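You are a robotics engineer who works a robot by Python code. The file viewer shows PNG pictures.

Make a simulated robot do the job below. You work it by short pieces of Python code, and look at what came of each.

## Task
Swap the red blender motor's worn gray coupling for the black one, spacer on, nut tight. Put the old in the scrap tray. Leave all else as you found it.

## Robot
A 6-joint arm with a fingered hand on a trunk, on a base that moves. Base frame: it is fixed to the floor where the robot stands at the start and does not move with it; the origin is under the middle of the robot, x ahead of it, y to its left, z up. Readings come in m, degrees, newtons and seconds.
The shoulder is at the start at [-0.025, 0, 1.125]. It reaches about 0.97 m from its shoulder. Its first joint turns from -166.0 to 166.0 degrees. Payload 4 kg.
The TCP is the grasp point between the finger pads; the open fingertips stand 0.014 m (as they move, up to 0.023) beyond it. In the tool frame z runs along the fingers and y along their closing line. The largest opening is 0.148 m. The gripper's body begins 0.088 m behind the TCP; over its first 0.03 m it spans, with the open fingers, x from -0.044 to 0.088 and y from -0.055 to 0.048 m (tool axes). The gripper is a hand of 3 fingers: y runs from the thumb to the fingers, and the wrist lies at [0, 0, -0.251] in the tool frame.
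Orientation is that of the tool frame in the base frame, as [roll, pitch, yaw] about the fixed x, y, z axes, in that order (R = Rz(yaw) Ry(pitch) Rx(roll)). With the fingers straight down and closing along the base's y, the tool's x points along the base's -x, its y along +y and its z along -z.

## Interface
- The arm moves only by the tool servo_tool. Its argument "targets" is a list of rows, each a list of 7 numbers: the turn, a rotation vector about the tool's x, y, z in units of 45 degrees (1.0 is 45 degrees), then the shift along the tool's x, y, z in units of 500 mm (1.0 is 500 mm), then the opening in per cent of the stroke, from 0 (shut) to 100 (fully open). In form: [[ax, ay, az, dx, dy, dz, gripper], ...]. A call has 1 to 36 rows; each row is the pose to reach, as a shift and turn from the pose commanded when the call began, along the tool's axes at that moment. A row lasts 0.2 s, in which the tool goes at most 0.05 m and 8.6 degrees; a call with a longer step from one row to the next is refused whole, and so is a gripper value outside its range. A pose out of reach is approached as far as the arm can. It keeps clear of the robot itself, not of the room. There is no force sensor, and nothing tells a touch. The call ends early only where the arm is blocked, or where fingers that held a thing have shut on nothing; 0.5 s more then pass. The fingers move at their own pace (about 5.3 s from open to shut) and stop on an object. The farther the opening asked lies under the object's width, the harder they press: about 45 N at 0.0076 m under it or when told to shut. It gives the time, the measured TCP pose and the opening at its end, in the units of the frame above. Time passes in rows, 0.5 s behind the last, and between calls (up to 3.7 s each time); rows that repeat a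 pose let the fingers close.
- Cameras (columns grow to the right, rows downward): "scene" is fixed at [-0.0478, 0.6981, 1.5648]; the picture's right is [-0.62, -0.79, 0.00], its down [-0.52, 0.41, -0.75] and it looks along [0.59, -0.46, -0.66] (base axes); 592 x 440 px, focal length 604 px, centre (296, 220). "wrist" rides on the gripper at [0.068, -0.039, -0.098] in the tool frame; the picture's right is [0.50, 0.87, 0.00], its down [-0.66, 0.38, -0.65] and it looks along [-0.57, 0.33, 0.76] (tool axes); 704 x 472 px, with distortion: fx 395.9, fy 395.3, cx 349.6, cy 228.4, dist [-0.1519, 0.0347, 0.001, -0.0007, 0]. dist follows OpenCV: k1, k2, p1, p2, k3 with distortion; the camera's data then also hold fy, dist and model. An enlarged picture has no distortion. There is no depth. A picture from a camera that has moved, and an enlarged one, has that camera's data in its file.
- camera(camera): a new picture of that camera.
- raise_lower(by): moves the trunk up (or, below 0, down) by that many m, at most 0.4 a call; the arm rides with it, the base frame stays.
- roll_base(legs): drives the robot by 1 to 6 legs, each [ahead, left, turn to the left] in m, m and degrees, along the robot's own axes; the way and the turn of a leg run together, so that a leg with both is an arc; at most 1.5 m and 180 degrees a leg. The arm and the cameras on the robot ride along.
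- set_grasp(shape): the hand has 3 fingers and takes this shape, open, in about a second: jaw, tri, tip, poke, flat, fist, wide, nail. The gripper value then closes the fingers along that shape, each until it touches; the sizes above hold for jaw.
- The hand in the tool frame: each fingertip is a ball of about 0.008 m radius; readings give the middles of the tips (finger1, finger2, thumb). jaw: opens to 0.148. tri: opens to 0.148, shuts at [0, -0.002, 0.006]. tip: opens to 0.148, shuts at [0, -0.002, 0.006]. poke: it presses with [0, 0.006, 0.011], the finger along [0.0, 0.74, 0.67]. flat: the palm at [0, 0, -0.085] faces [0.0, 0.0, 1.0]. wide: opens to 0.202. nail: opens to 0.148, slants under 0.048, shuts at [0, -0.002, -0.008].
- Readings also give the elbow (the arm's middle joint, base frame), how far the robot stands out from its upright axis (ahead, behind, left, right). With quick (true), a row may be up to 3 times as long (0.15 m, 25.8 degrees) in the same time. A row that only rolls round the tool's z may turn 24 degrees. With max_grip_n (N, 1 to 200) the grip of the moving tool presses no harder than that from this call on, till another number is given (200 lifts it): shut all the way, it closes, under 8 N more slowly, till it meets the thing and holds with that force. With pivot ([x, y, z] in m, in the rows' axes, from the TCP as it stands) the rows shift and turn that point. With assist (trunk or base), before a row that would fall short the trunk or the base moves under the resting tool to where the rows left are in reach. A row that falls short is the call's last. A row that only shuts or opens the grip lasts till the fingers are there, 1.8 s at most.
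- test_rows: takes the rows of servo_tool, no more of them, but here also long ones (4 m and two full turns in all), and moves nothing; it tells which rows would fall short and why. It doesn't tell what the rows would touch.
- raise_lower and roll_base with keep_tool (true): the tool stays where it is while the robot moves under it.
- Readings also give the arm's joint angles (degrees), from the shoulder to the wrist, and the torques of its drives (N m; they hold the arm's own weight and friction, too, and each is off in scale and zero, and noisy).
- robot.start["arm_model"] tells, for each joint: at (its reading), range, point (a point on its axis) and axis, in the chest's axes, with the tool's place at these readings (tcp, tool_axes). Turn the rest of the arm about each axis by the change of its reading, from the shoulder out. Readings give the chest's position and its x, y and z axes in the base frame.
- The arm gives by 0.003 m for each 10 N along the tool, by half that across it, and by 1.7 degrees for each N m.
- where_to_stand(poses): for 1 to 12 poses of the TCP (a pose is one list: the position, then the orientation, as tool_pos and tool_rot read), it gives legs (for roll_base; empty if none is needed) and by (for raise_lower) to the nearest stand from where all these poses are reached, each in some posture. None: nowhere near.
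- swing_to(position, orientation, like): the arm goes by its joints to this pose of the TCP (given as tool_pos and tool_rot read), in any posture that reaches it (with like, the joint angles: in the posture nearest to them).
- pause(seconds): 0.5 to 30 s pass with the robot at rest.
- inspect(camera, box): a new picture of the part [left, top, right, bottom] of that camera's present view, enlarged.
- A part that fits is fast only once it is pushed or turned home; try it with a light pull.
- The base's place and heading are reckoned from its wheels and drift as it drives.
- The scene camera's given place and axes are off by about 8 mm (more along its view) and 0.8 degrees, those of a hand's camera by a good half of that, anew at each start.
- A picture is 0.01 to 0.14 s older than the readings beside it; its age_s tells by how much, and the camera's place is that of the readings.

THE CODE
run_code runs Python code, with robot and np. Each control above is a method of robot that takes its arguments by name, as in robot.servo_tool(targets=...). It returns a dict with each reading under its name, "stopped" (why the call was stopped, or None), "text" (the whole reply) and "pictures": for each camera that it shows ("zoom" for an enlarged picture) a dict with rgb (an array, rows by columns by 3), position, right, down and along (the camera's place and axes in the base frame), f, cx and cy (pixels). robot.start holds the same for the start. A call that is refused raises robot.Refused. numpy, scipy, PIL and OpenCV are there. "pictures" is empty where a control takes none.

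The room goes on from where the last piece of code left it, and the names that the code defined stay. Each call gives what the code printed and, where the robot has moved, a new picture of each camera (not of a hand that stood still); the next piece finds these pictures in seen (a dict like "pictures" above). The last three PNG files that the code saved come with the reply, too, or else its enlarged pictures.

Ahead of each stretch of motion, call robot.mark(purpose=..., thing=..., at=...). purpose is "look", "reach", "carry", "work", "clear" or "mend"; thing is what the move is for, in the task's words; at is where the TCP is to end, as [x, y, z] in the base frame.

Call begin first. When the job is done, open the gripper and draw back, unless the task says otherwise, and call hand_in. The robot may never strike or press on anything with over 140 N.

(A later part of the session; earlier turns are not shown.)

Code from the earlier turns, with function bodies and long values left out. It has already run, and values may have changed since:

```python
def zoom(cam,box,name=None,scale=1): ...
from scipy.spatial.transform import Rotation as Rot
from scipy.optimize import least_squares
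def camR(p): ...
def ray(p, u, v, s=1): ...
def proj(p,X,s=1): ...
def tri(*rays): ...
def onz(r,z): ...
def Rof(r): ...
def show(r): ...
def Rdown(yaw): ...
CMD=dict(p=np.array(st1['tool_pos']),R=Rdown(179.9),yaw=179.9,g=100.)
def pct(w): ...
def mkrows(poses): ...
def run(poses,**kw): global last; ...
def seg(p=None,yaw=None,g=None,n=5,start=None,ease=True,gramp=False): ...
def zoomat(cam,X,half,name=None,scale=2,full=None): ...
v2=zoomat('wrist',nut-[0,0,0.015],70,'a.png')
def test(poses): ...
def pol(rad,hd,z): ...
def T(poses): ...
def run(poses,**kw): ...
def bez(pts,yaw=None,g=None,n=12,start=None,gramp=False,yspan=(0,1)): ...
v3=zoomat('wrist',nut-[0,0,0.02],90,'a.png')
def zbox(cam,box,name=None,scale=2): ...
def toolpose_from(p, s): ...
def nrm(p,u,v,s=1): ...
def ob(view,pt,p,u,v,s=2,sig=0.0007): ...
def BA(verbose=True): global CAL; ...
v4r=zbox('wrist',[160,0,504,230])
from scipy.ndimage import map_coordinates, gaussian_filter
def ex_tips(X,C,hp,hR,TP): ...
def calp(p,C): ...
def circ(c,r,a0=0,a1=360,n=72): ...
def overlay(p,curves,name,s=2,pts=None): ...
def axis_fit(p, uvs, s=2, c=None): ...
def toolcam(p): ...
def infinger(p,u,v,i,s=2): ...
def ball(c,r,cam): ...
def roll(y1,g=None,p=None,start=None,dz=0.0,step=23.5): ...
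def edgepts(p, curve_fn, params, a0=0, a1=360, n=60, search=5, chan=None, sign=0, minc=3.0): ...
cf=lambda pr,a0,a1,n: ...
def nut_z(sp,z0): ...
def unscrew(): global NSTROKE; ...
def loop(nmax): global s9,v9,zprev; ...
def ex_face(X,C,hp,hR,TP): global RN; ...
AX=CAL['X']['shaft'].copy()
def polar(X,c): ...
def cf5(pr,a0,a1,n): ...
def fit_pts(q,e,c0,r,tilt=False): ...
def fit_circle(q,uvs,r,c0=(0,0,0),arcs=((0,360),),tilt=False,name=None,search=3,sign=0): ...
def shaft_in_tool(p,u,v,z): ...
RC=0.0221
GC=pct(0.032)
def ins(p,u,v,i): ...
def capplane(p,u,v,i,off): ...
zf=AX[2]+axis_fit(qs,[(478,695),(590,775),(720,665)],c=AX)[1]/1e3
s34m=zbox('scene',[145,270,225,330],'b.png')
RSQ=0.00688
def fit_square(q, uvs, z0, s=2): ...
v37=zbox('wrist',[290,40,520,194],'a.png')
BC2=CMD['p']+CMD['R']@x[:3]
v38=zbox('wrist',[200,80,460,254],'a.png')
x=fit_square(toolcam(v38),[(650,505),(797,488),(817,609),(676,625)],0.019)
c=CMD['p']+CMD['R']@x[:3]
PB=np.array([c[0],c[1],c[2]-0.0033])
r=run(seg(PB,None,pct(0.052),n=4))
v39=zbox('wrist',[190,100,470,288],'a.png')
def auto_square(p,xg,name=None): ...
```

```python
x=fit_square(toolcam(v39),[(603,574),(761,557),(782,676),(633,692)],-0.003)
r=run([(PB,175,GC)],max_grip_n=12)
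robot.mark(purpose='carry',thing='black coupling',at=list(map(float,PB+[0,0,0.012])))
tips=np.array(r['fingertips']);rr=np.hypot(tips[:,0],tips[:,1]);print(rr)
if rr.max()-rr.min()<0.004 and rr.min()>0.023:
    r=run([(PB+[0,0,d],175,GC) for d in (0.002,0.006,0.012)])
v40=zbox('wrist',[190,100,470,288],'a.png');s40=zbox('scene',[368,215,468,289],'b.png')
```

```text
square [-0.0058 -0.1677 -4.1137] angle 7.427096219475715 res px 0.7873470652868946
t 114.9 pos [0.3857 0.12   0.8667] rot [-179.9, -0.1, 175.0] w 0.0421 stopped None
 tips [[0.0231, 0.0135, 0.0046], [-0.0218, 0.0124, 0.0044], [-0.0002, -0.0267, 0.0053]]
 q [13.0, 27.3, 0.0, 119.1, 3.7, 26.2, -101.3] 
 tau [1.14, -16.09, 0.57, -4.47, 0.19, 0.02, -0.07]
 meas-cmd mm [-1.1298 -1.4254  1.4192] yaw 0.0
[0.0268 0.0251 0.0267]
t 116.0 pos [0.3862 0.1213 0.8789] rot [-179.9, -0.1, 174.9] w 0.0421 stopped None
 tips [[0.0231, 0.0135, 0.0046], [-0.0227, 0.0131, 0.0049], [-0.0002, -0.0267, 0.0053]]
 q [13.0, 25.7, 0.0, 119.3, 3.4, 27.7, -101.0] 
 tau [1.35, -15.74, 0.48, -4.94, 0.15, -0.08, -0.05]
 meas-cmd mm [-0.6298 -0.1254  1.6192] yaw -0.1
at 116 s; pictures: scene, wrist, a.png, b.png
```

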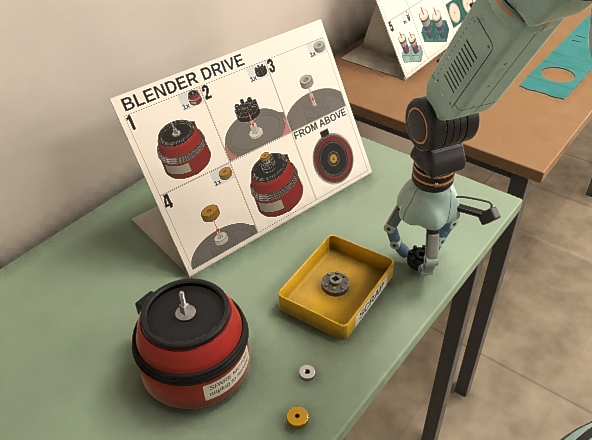

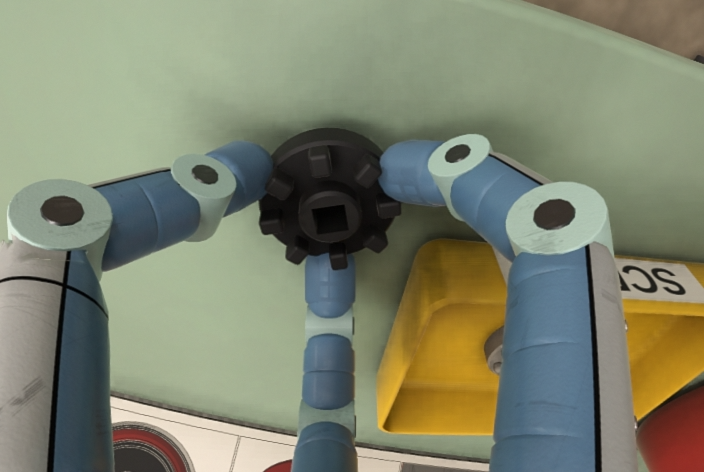

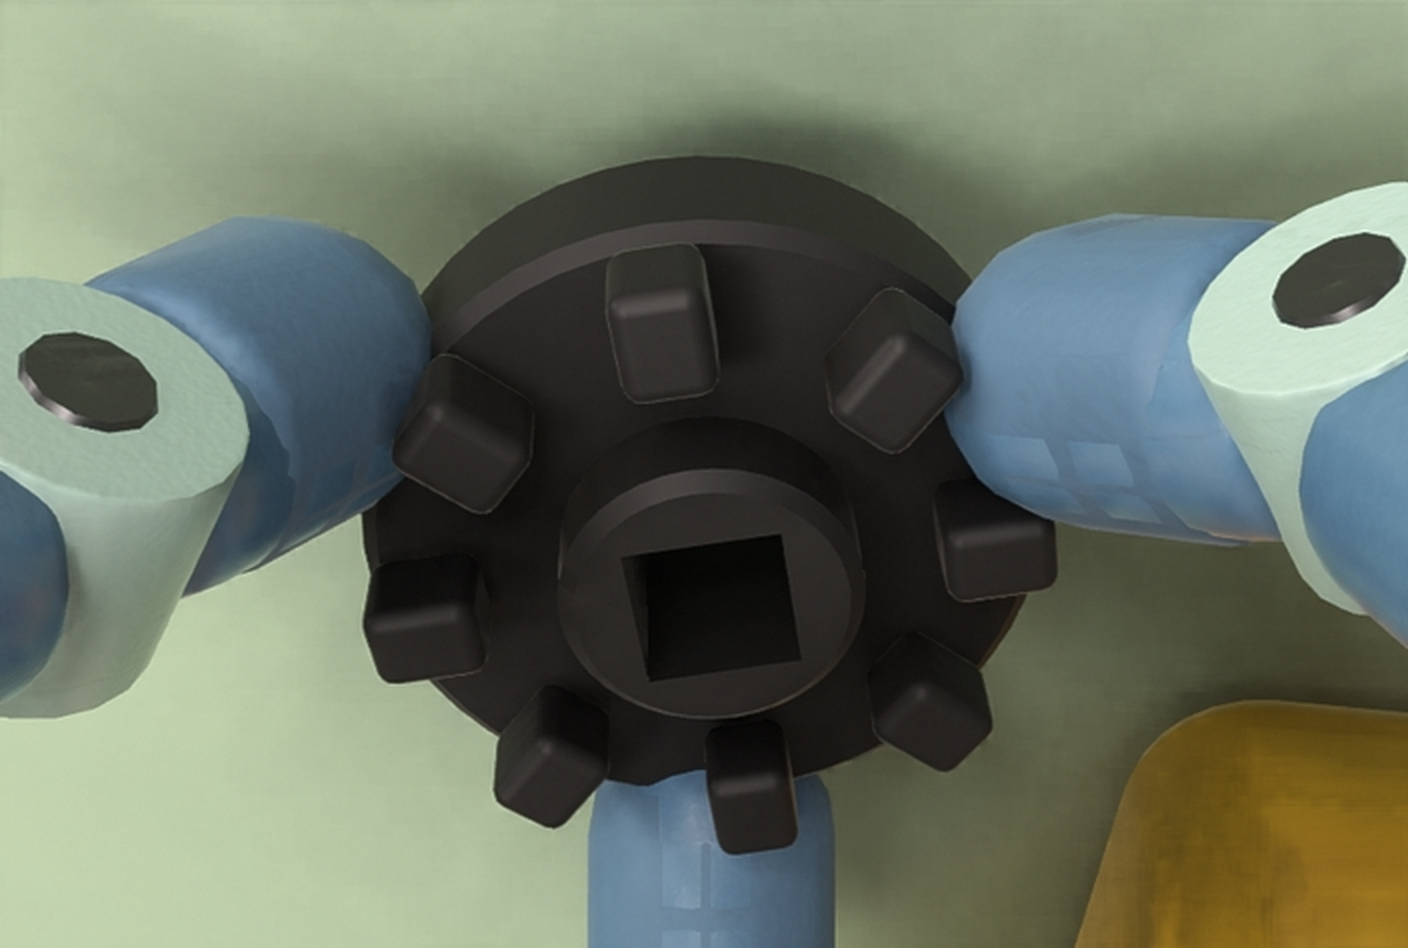

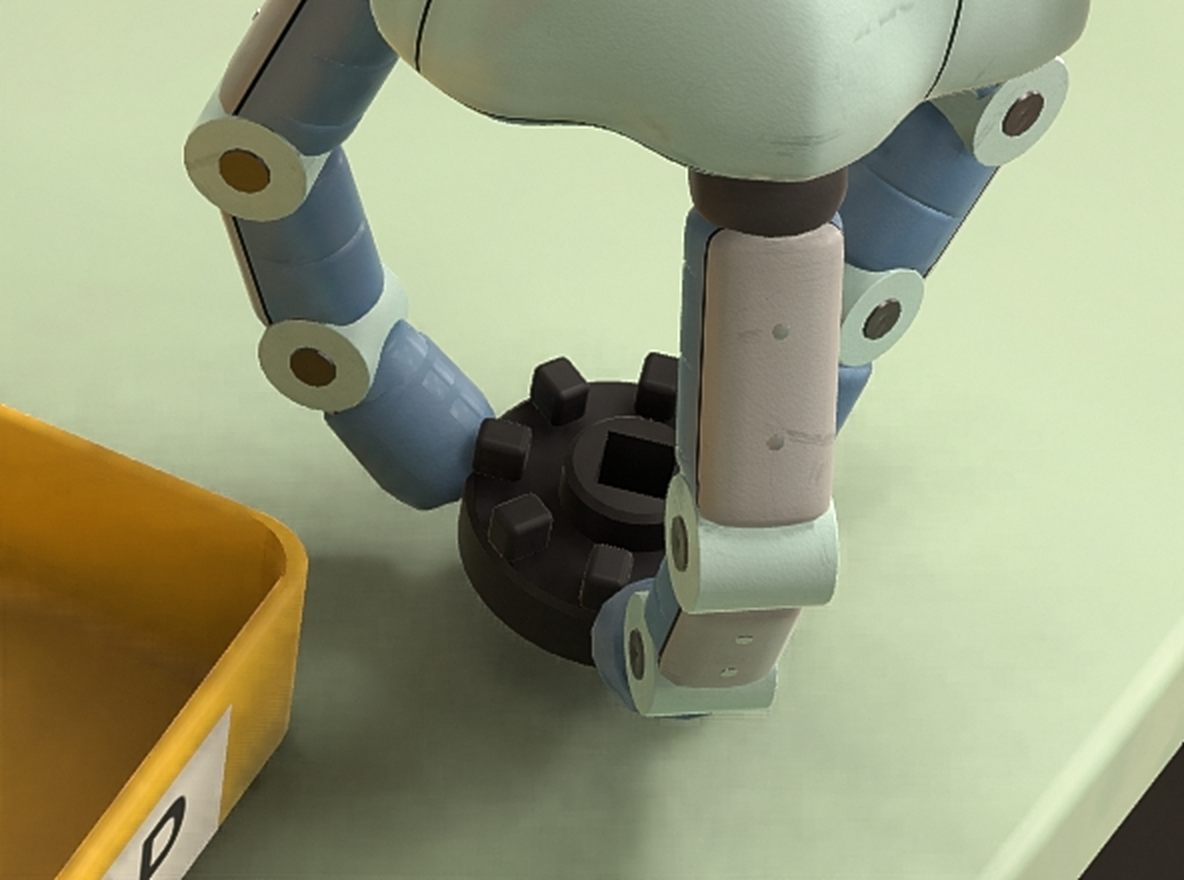

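```python
# model frame: origin hub top centre, z like tool z (down)
def Rpose(x): return Rot.from_rotvec([x[3],x[4],0]).as_matrix()@Rot.from_rotvec([0,0,x[5]]).as_matrix()
def mc(x,r,z,a0,a1,n):
    a=np.radians(np.linspace(a0,a1,n));return np.c_[r*np.cos(a),r*np.sin(a),np.full(n,z)]@Rot.from_rotvec([x[3],x[4],0]).as_matrix().T+x[:3]
def bright(p):
    q=dict(p);q['rgb']=(255*(p['rgb']/255.)**0.5).astype(np.uint8);return q
CM=[[0.0221,0.0170,[(-75,15)]],[0.0221,0.0080,[(-75,-42),(-22,5)]],[0.0097,0.0009,[(-100,40)]],[0.0088,0.0,[(-110,50),(110,190)]]]
def fit_model(q,x0,CM,sqs=None,free_dims=False,name=None,searches=(7,3,2),extra_pts=None):
    q=bright(q);x=np.array(x0,float);dims=np.array([[m[0],m[1]] for m in CM])
    for se in searches:
        E=[]
        for k,m in enumerate(CM):
            for a0,a1 in m[2]:
                e=edgepts(q,lambda pr,a0,a1,n:mc(x,dims[k,0],dims[k,1],a0,a1,n),None,a0,a1,max(4,int((a1-a0)/3)),search=se,minc=0.8)
                if len(e): E.append((k,np.array([ray(q,u,v)[1] for u,v in e])))
        O=np.array(q['position'])
        def res(y):
            d=y[6:].reshape(-1,2) if free_dims else dims;n=Rot.from_rotvec([y[3],y[4],0]).as_matrix()[:,2];o=[]
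            for k,D in E:
                c=y[:3]+n*d[k,1];X=O+D*(((c-O)@n)/(D@n))[:,None];o+=list((np.linalg.norm(X-c,axis=1)-d[k,0])/3e-5)
            if sqs is not None:
                t=np.arange(4)*np.pi/2;P=np.c_[RSQ*np.cos(t),RSQ*np.sin(t),np.zeros(4)]@Rpose(y).T+y[:3];o+=list((proj(q,P,2)-np.array(sqs)).ravel()/1.0)
            else: o.append(y[5]-x0[5])
            if free_dims: o+=[y[3]/1e-4,y[4]/1e-4,(d[0,0]-RC)/1e-6,(d[1,0]-RC)/1e-6,d[3,1]/1e-6]
            return np.array(o)
        y0=np.r_[x,dims.ravel()] if free_dims else x
        so=least_squares(res,y0,x_scale=1e-3,loss='soft_l1');x=so.x[:6]
        if free_dims: dims=so.x[6:].reshape(-1,2)
    print('pose',x[:3]*1e3,'tilt',np.degrees(x[3:5]),'ang',np.degrees(x[5]),'med',np.median(np.abs(so.fun)))
    if name: overlay(q,[mc(x,d[0],d[1],0,360,120) for d in dims],name)
    return x,dims
xf,dims=fit_model(toolcam(v39),[0,-0.00017,-0.0041,0,0,np.radians(7.4-90)],CM,[(603,574),(761,557),(782,676),(633,692)],True,'a.png',searches=(4,3,2));print(dims*1e3)
for m,d in zip(CM,dims): m[0],m[1]=d
# initial guess from picked points
def guess(q,sqs,pk,x0):
    def res(y):
        t=np.arange(4)*np.pi/2;P=np.c_[RSQ*np.cos(t),RSQ*np.sin(t),np.zeros(4)]@Rpose(y).T+y[:3];o=list((proj(q,P,2)-np.array(sqs)).ravel())
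        for k,uv in pk: o.append(np.min(np.linalg.norm(proj(q,mc(y,CM[k][0],CM[k][1],0,360,7200),2)-uv,axis=1)))
        return o
    return least_squares(res,x0,x_scale=1e-3).x
sq40=[(621,557),(782,534),(802,659),(649,682)]
x0=guess(toolcam(v40),sq40,[(0,(705,156)),(1,(710,219)),(2,(712,468)),(3,(712,718))],xf)
xb,_=fit_model(toolcam(v40),x0,CM,sq40,False,'b.png',searches=(4,3,2))
```

```text
pose [-0.5927  0.0394 -3.5206] tilt [-0.0022 -0.0006] ang -82.58048240561494 med 0.5737428008157722
[[22.1    17.4825]
 [22.1     8.488 ]
 [ 9.5855  1.2474]
 [ 8.6714 -0.    ]]
pose [ 2.1663  0.015  -4.8564] tilt [ 2.5977 -4.6011] ang -81.90514789648944 med 0.5722748363454788
at 116 s; pictures: a.png, b.png
```

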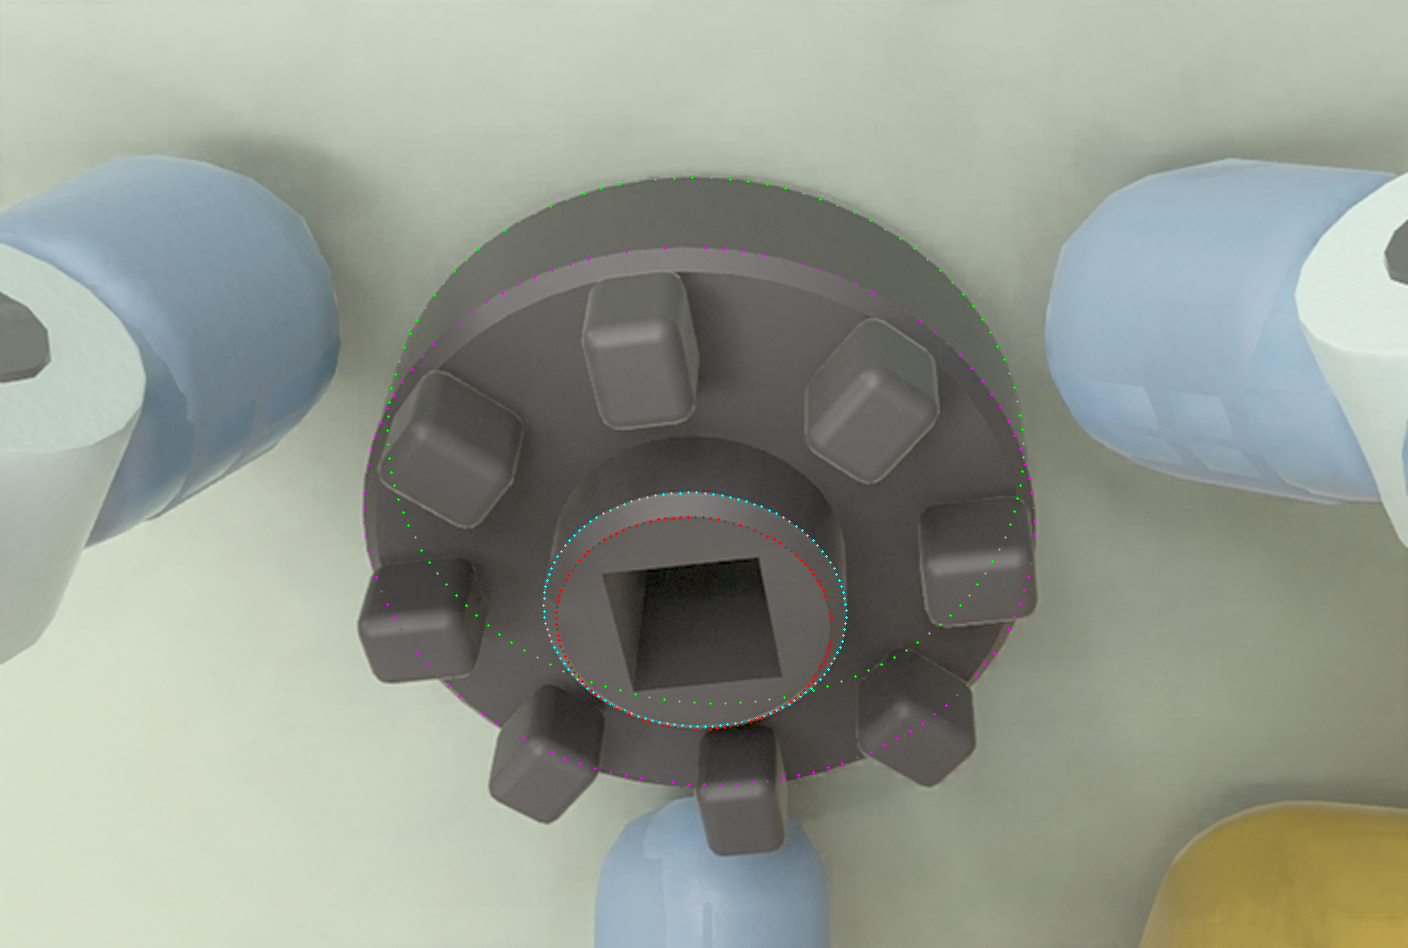

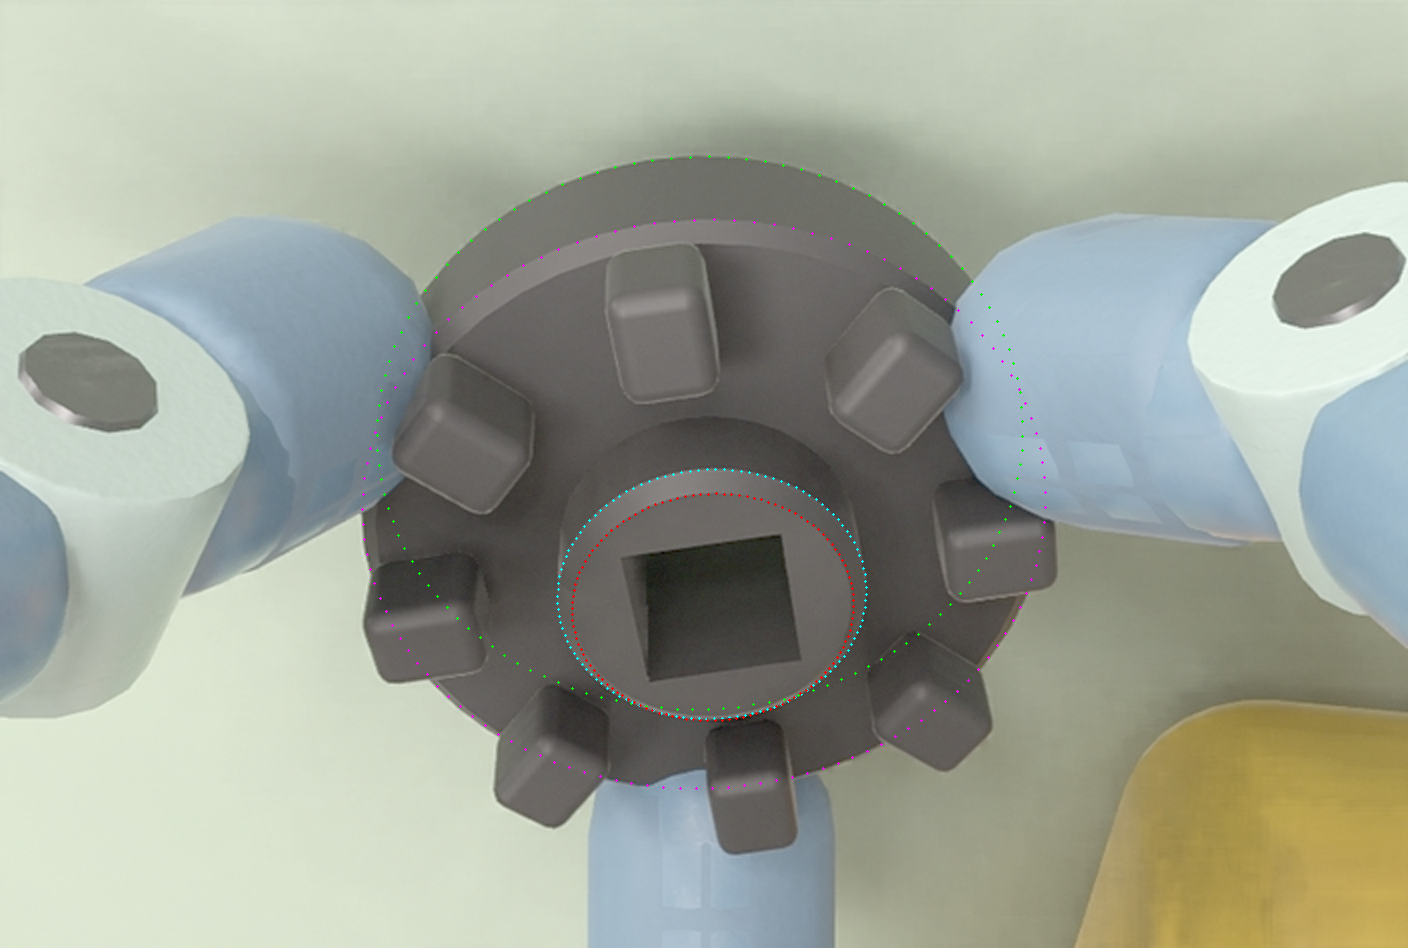

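```python
def mkrowsR(poses):
    rows=[];p0,R0=CMD['p'],CMD['R']
    for p,R,g in poses:
        rows.append([float(x) for x in (*(Rot.from_matrix(R0.T@R).as_rotvec(degrees=True)/45),*(R0.T@(np.array(p)-p0)/0.5),g)])
    return rows
def runR(poses,yaw=None,**kw):
    rows=mkrowsR(poses);s=robot.test_rows(targets=rows).get('would fall short')
    if s: raise RuntimeError('not run: '+s)
    r=robot.servo_tool(targets=rows,**kw);p,R,g=poses[-1]
    y=Rot.from_matrix(R).as_euler('xyz',degrees=True)[2];y=CMD['yaw']+(y-CMD['yaw']+180)%360-180
    CMD.update(p=np.array(p,float),R=R,g=g,yaw=y);show(r)
    print(' meas-cmd mm',(np.array(r['tool_pos'])-CMD['p'])*1000,'rot',Rot.from_matrix(Rof(r)@R.T).as_rotvec(degrees=True))
    if r['stopped'] or 'out of reach' in r['text']: print(r['text'])
    global last; last=r
    return r
def withR(poses,R1,span=(0,1)):
    R0=CMD['R'];rv=Rot.from_matrix(R0.T@R1).as_rotvec();n=len(poses)
    return [(p,R0@Rot.from_rotvec(rv*np.clip(((i+1)/n-span[0])/(span[1]-span[0]),0,1)).as_matrix(),g) for i,(p,_,g) in enumerate(poses)]
OFFM=np.array([-0.0005,-0.0016,0.0007])
Rt=Rdown(327.9)@Rpose(xb).T
PH=np.array([AX[0],AX[1],1.0285])-Rt@xb[:3]-OFFM
robot.mark(purpose='carry',thing='black coupling',at=list(map(float,PH)))
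a=bez([[PB[0],PB[1],1.03],[0.40,0.25,1.09],[PH[0],PH[1],1.10],PH],None,None,n=22)
r=runR(withR(a,Rt,(0.1,0.9)))
st41=r;W41=robot.camera(camera='wrist')['pictures']['wrist']
v41=zbox('wrist',[190,100,470,288],'a.png');s41=zbox('scene',[135,255,235,329],'b.png');v41r=zbox('wrist',[160,0,504,230],'c.png')
```

```text
t 120.8 pos [0.4503 0.5029 1.0239] rot [177.1, -4.9, -114.2] w 0.0419 stopped None
 tips [[0.0231, 0.0135, 0.0046], [-0.0208, 0.0124, 0.0053], [-0.0002, -0.0267, 0.0053]]
 q [-32.1, 31.6, 0.0, 78.6, -4.6, 69.0, -122.0] 
 tau [-0.72, -20.06, 0.45, -7.04, 0.13, 0.03, 0.01]
 meas-cmd mm [-1.0714 -2.1414  1.1102] rot [-0.1539  0.3924 -0.324 ]
at 121 s; pictures: scene, wrist, a.png, b.png, c.png
```

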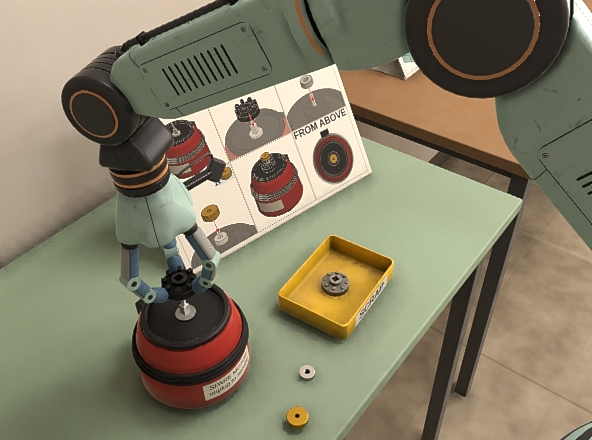

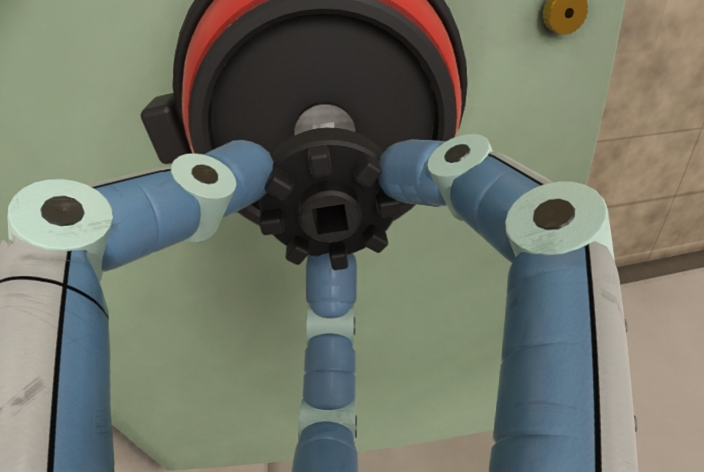

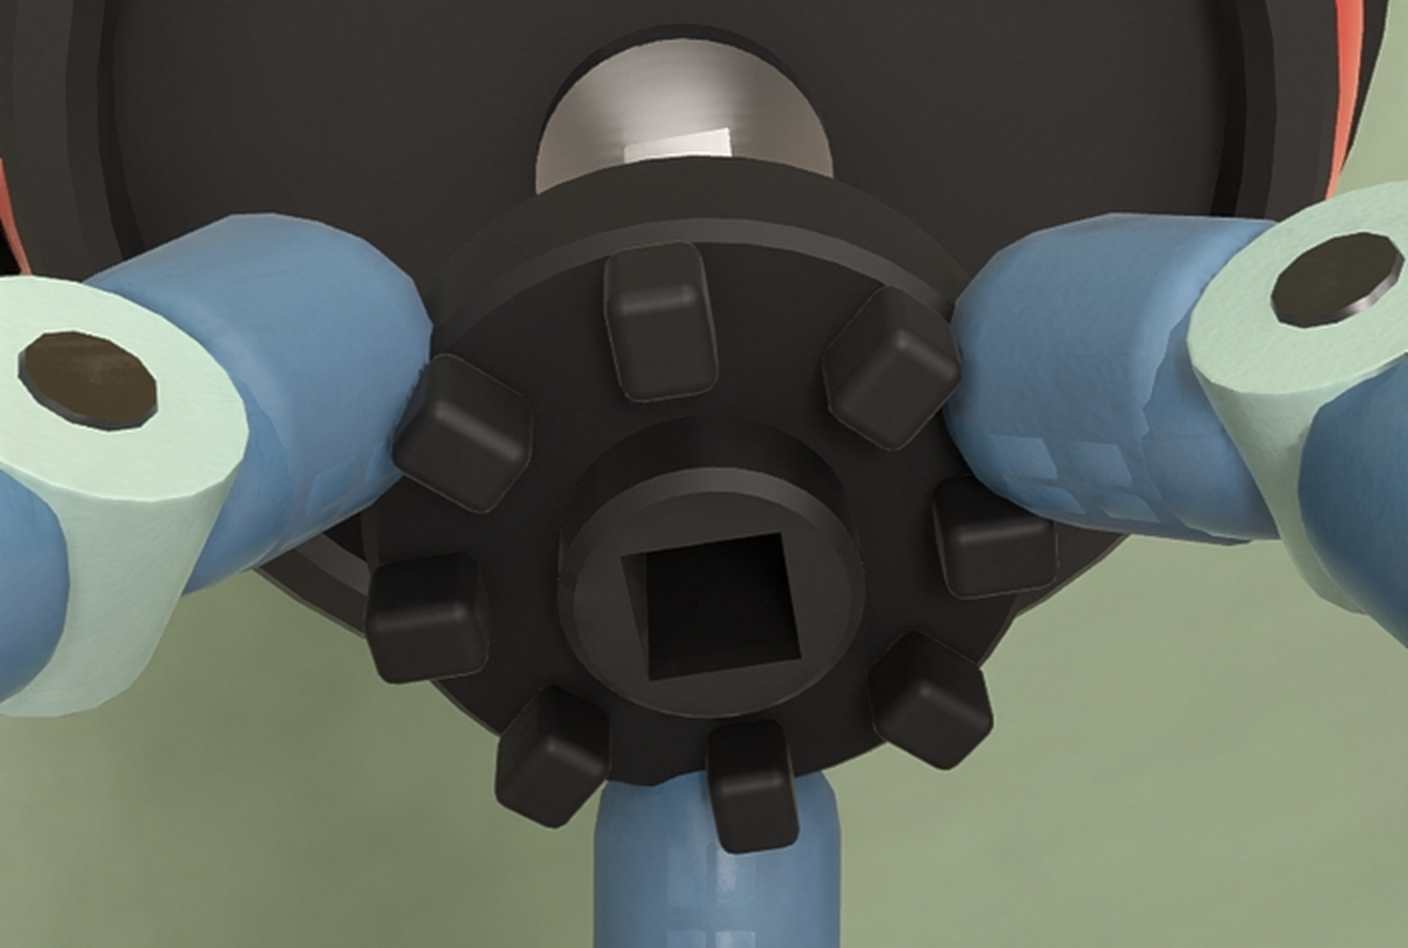

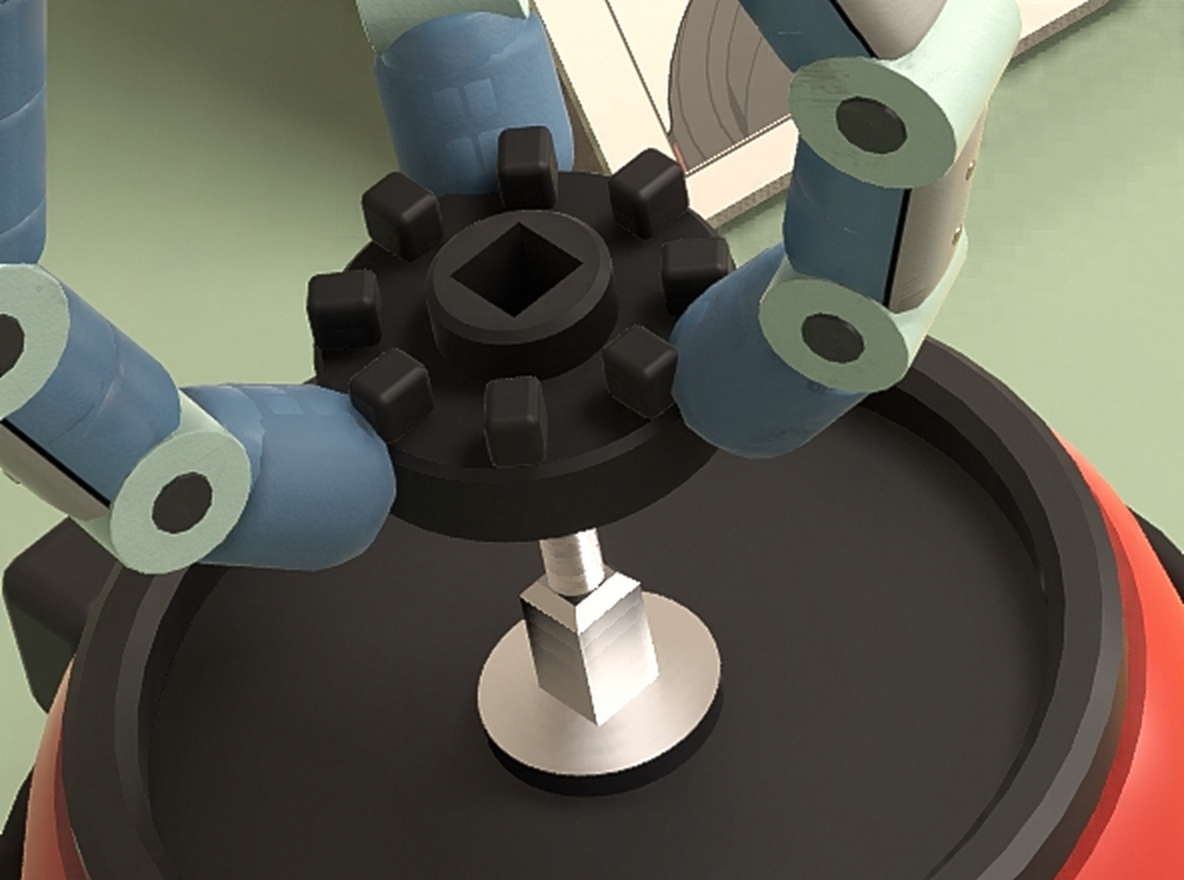

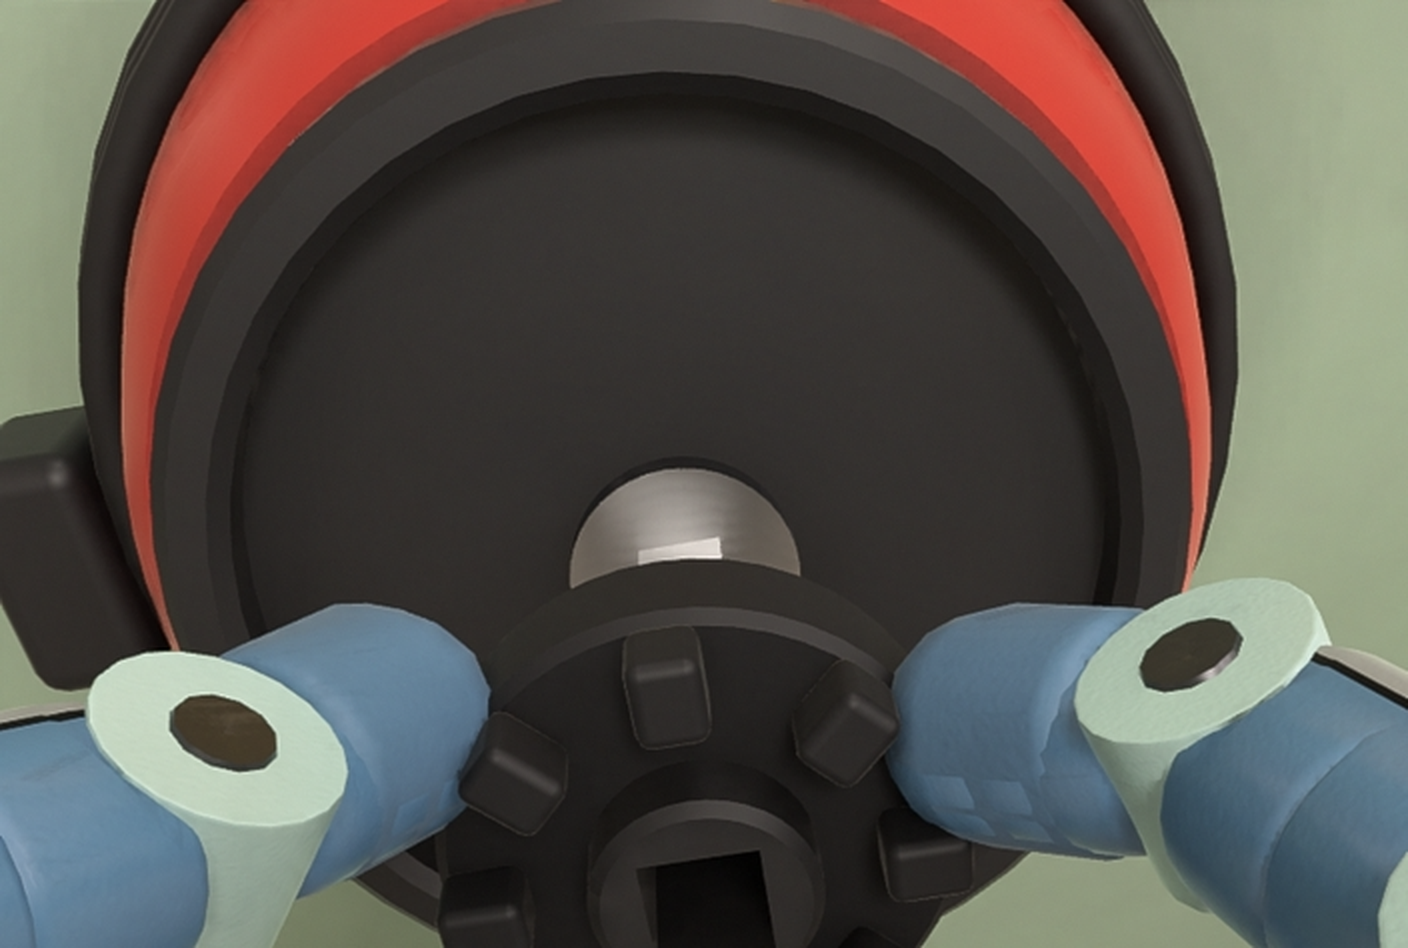

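```python
def wcam(p,tp,tR): return calp(p,(tp+tR@CAL['hp'],tR@CAL['hR']))
# rim reference from calibrated views
def fit_ref(views,r0,z0,arcs):
    E=[]
    for q in views:
        for a0,a1 in arcs:
            e=edgepts(bright(q),cf,[AX[0],AX[1],z0,r0],a0,a1,120,search=4,minc=1.0);E+=[ray(q,u,v) for u,v in e]
    so=least_squares(lambda x:[np.linalg.norm(onz(k,x[2])[:2]-x[:2])-x[3] for k in E],[AX[0],AX[1],z0,r0],x_scale=1e-3,loss='cauchy',f_scale=1e-4)
    print(so.x,(so.x[:2]-AX[:2])*1e3,np.median(np.abs(so.fun))*1e3);return so.x
RIM=fit_ref([calp(v4r,CAL['C']['s4']),calp(s34m,CAL['C']['scene']),calp(v2,CAL['C']['s2']),calp(v3,CAL['C']['s3'])],0.0484,0.9693,[(0,357)])
def locate(vr,W,st,name=None):
    tp,tR=toolpose_from(W,st);tp0=tp.copy()
    for se in (7,3,2):
        q=wcam(vr,tp,tR);e=edgepts(bright(q),cf,RIM,0,358,180,search=se,sign=1,minc=1.5)
        x,res=fit_pts(q,e,RIM[:3],RIM[3]);tp=tp+RIM[:3]-x
    print('located-meas',(tp-tp0)*1e3,'located-cmd',(tp-CMD['p'])*1e3,'n',(np.abs(res)<1.5e-4).sum(),len(e))
    if name: overlay(wcam(vr,tp,tR),[circ(RIM[:3],RIM[3],n=200),circ([AX[0],AX[1],zf],0.01302),circ(AX,0.0018,n=20)],name)
    return tp,tR
tp,tR=locate(v41r,W41,st41,'a.png')
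sq41=[(621,556),(781,533),(802,657),(649,681)]
xb,_=fit_model(toolcam(v41),xb,CM,sq41,False,None,searches=(3,2))
def report(tp,tR,xb):
    c=tp+tR@xb[:3];Ro=tR@Rpose(xb);b=c+Ro[:,2]*0.018
    print('top off',(c-AX)*1e3,'bottom off',(b-AX)*1e3,'axis',np.degrees(Ro[:2,2]),'corner',np.degrees(np.arctan2(Ro[1,0],Ro[0,0]))%90);return c,b,Ro
c,b,Ro=report(tp,tR,xb)
qs=calp(s41,CAL['C']['scene']);qw=wcam(v41,tp,tR)
Pq=[tri(ray(qw,*a,2),ray(qs,*b_,2)) for a,b_ in zip(sq41,[(518,222),(583,263),(515,317),(450,276)])]
print([k[1] for k in Pq]);Pq=np.array([k[0] for k in Pq]);print((Pq.mean(0)-AX)*1e3,[polar(k,Pq.mean(0)) for k in Pq])
print([polar(onz(ray(qw,u,v,2),zf),AX) for u,v in [(625,146),(728,128)]])
```

```text
[0.4503 0.5016 0.9686 0.0488] [-0.0053 -0.1283] 0.14082909658338222
located-meas [ 0.2405  0.5224 -0.235 ] located-cmd [-0.2175 -1.8377  1.0375] n 93 125
pose [ 2.1882 -0.0106 -4.753 ] tilt [ 2.6711 -4.8059] ang -82.05409577646289 med 0.6463476936201424
top off [ 0.3127 -0.2623 25.2814] bottom off [ 0.2452 -0.2462  7.2816] axis [-0.2151  0.0514] corner 57.78004581333405
[[7.248449851100108e-05, 7.248449851084349e-05], [4.7335985639214506e-05, 4.733598563916948e-05], [3.595826272031424e-05, 3.5958262720234494e-05], [2.374682845517732e-05, 2.3746828455087405e-05]]
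[ 0.3771 -0.7848 25.8296] [(np.float64(6.83), np.float64(-31.6), np.float64(1.0292)), (np.float64(6.8), np.float64(-122.3), np.float64(1.0293)), (np.float64(6.8), np.float64(148.7), np.float64(1.0294)), (np.float64(6.83), np.float64(57.9), np.float64(1.0293))]
[(np.float64(6.37), np.float64(-31.8), np.float64(0.9655)), (np.float64(6.49), np.float64(-121.2), np.float64(0.9655))]
at 121 s; pictures: a.png
```

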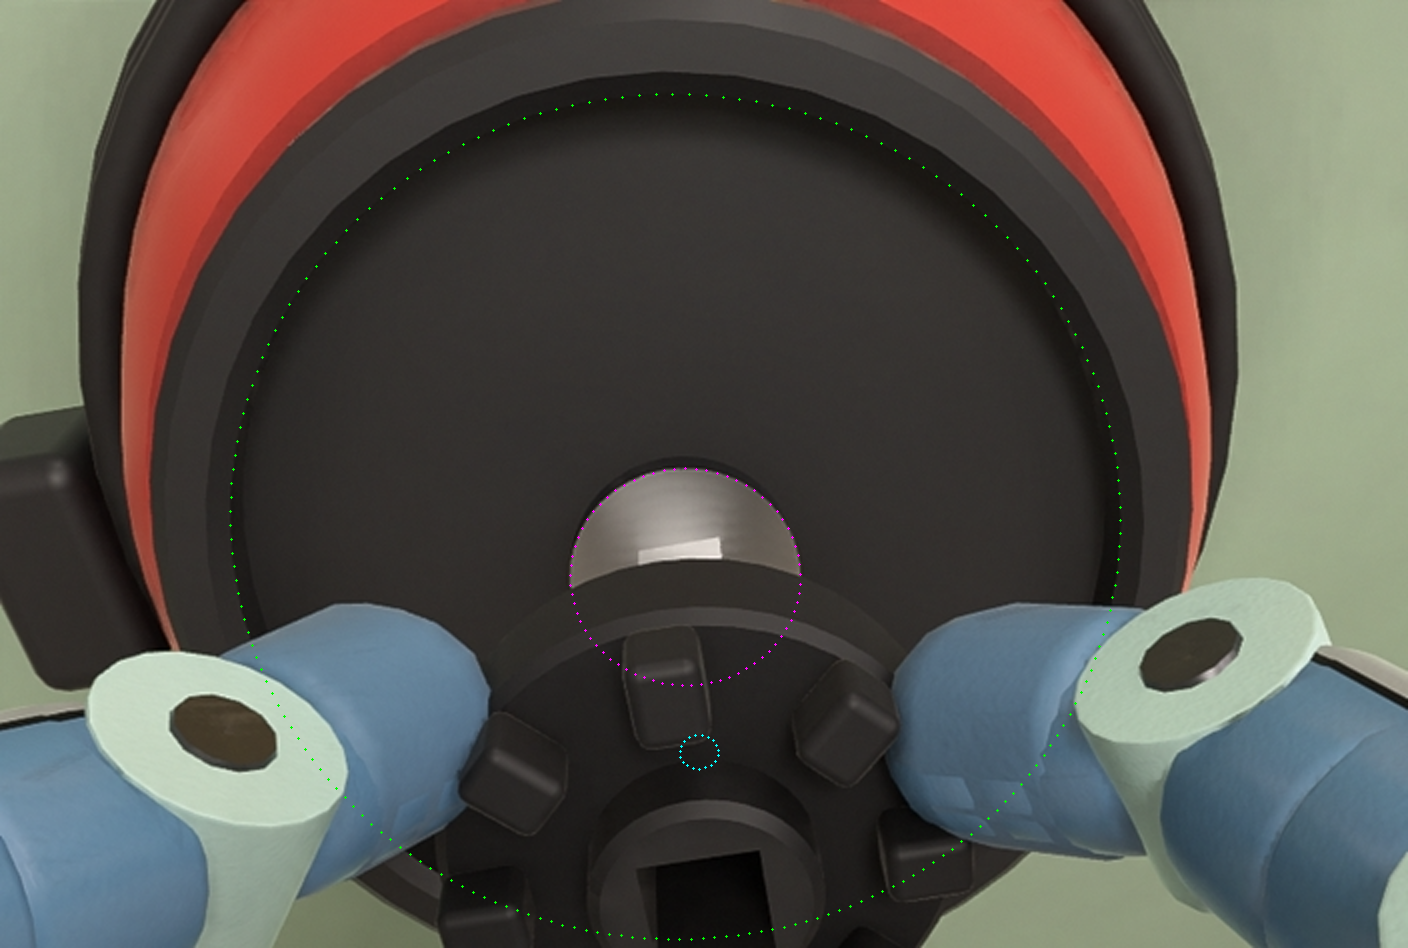

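```python
P1=CMD['p']+[-0.0003,0.0004,-0.0262]
robot.mark(purpose='carry',thing='black coupling',at=list(map(float,P1)))
r=runR(withR(seg(P1,n=6),CMD['R']))
st42=r;W42=robot.camera(camera='wrist')['pictures']['wrist']
v42=zbox('wrist',[190,100,470,288],'a.png');s42=zbox('scene',[145,270,225,330],'b.png')
```

```text
t 122.3 pos [0.4491 0.5038 0.9981] rot [177.1, -4.9, -114.2] w 0.0422 stopped None
 tips [[0.0231, 0.0135, 0.0046], [-0.0208, 0.0124, 0.0053], [-0.0002, -0.0267, 0.0053]]
 q [-32.0, 33.2, 0.0, 80.4, -4.7, 65.6, -121.7] 
 tau [-0.51, -20.11, 0.57, -6.87, 0.07, 0.03, -0.02]
 meas-cmd mm [-1.9714 -1.6414  1.5102] rot [-0.1539  0.3924 -0.324 ]
at 122 s; pictures: scene, wrist, a.png, b.png
```

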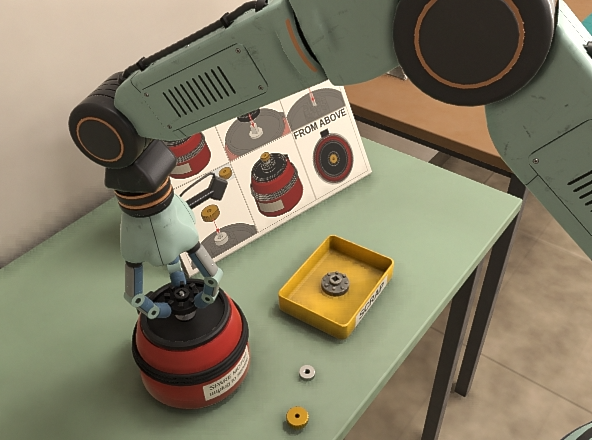

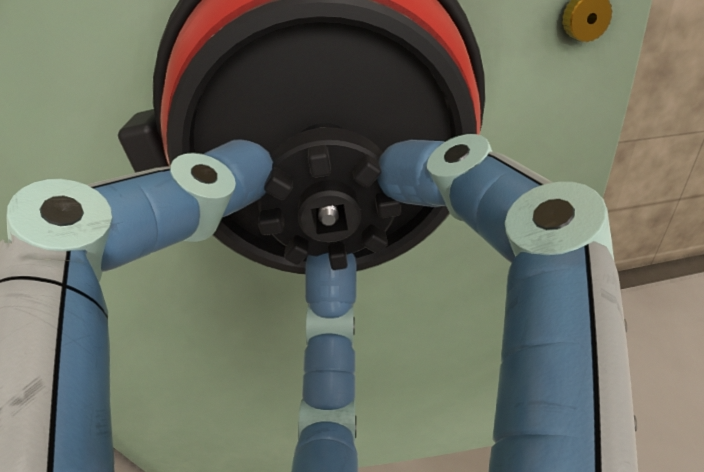

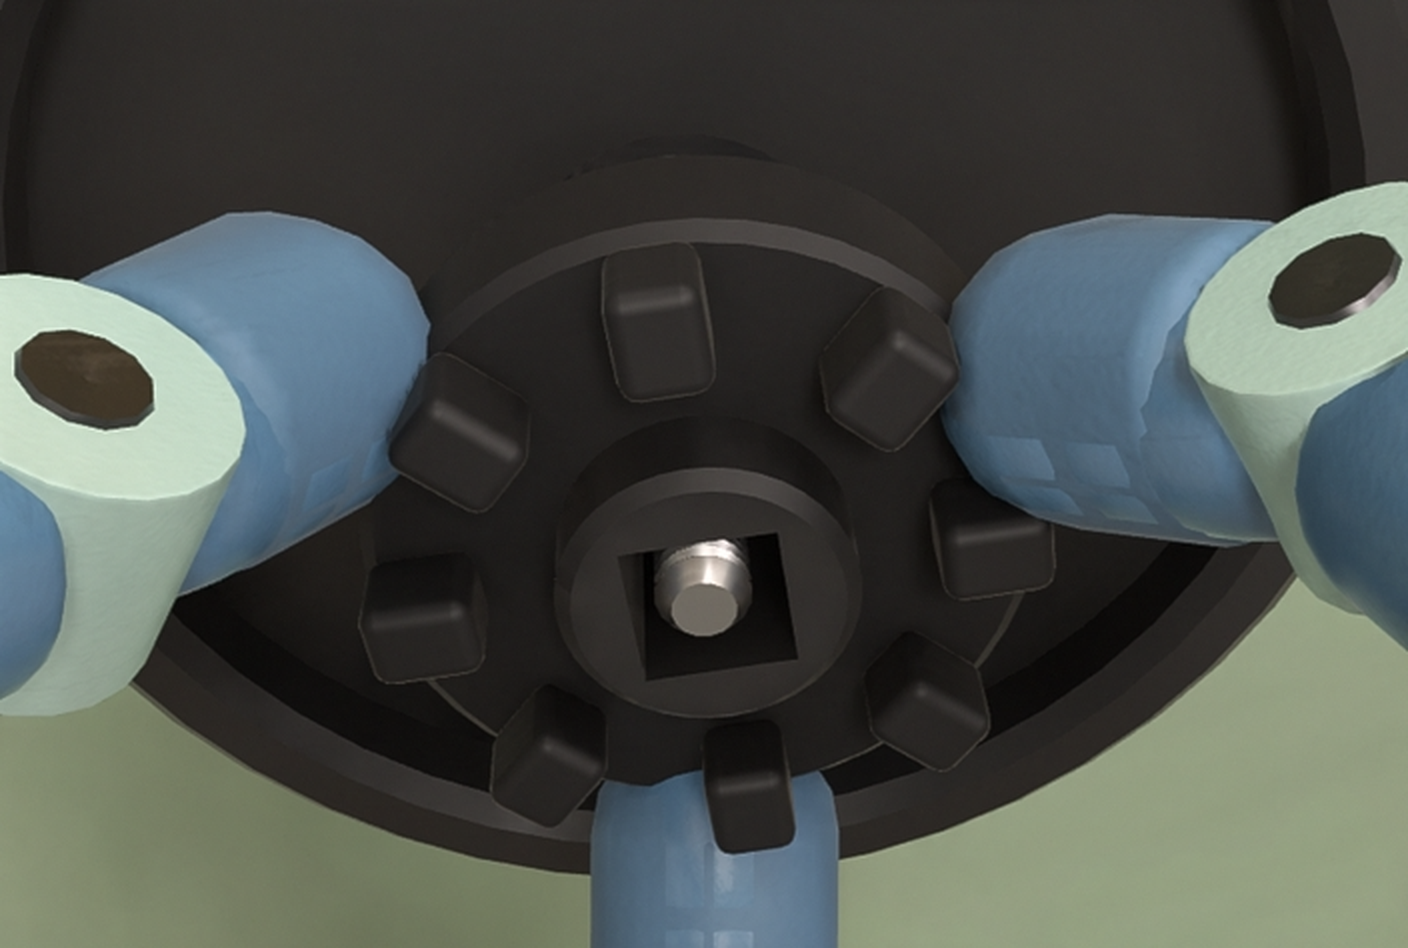

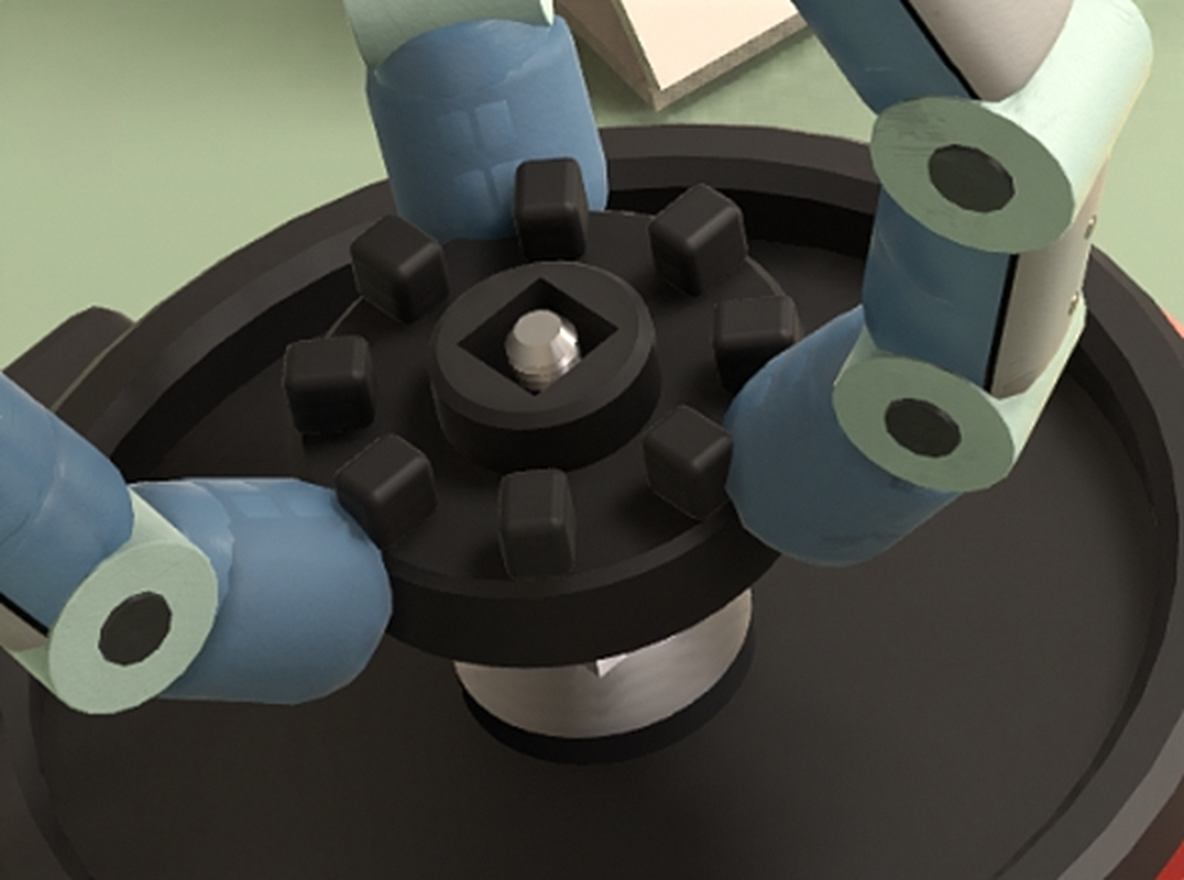

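```python
P2=P1+[0.0001,-0.0001,-0.0212]
robot.mark(purpose='work',thing='black coupling',at=list(map(float,P2)))
r=runR(withR(seg(P1+[0.0001,-0.0001,-0.008],n=4,ease=False),CMD['R']))
if r['joint torques'][1]<-18.3:
    r=runR(withR(seg(P2,n=5),CMD['R']))
v43=zbox('wrist',[190,100,470,288],'a.png');s43=zbox('scene',[145,270,225,330],'b.png')
```

```text
t 123.4 pos [0.4503 0.5034 0.9888] rot [177.1, -4.9, -114.2] w 0.0421 stopped None
 tips [[0.0231, 0.0135, 0.0046], [-0.0228, 0.0134, 0.0048], [-0.0002, -0.0267, 0.0053]]
 q [-31.9, 33.9, 0.0, 80.8, -4.8, 64.4, -121.8] 
 tau [-0.76, -20.24, 0.48, -6.74, 0.06, -0.02, 0.0]
 meas-cmd mm [-0.8714 -1.9414  0.2102] rot [-0.1539  0.3924 -0.324 ]
t 124.9 pos [0.4497 0.5058 0.9777] rot [177.1, -4.8, -114.2] w 0.0426 stopped None
 tips [[0.0234, 0.0132, 0.0041], [-0.022, 0.0109, 0.004], [-0.0002, -0.0267, 0.0053]]
 q [-31.8, 34.6, 0.0, 81.4, -4.8, 63.1, -121.7] 
 tau [-0.45, -18.35, 0.46, -5.8, 0.02, -0.3, -0.02]
 meas-cmd mm [-1.4714  0.4586  2.3102] rot [-0.0626  0.3517 -0.3237]
at 125 s; pictures: scene, wrist, a.png, b.png
```

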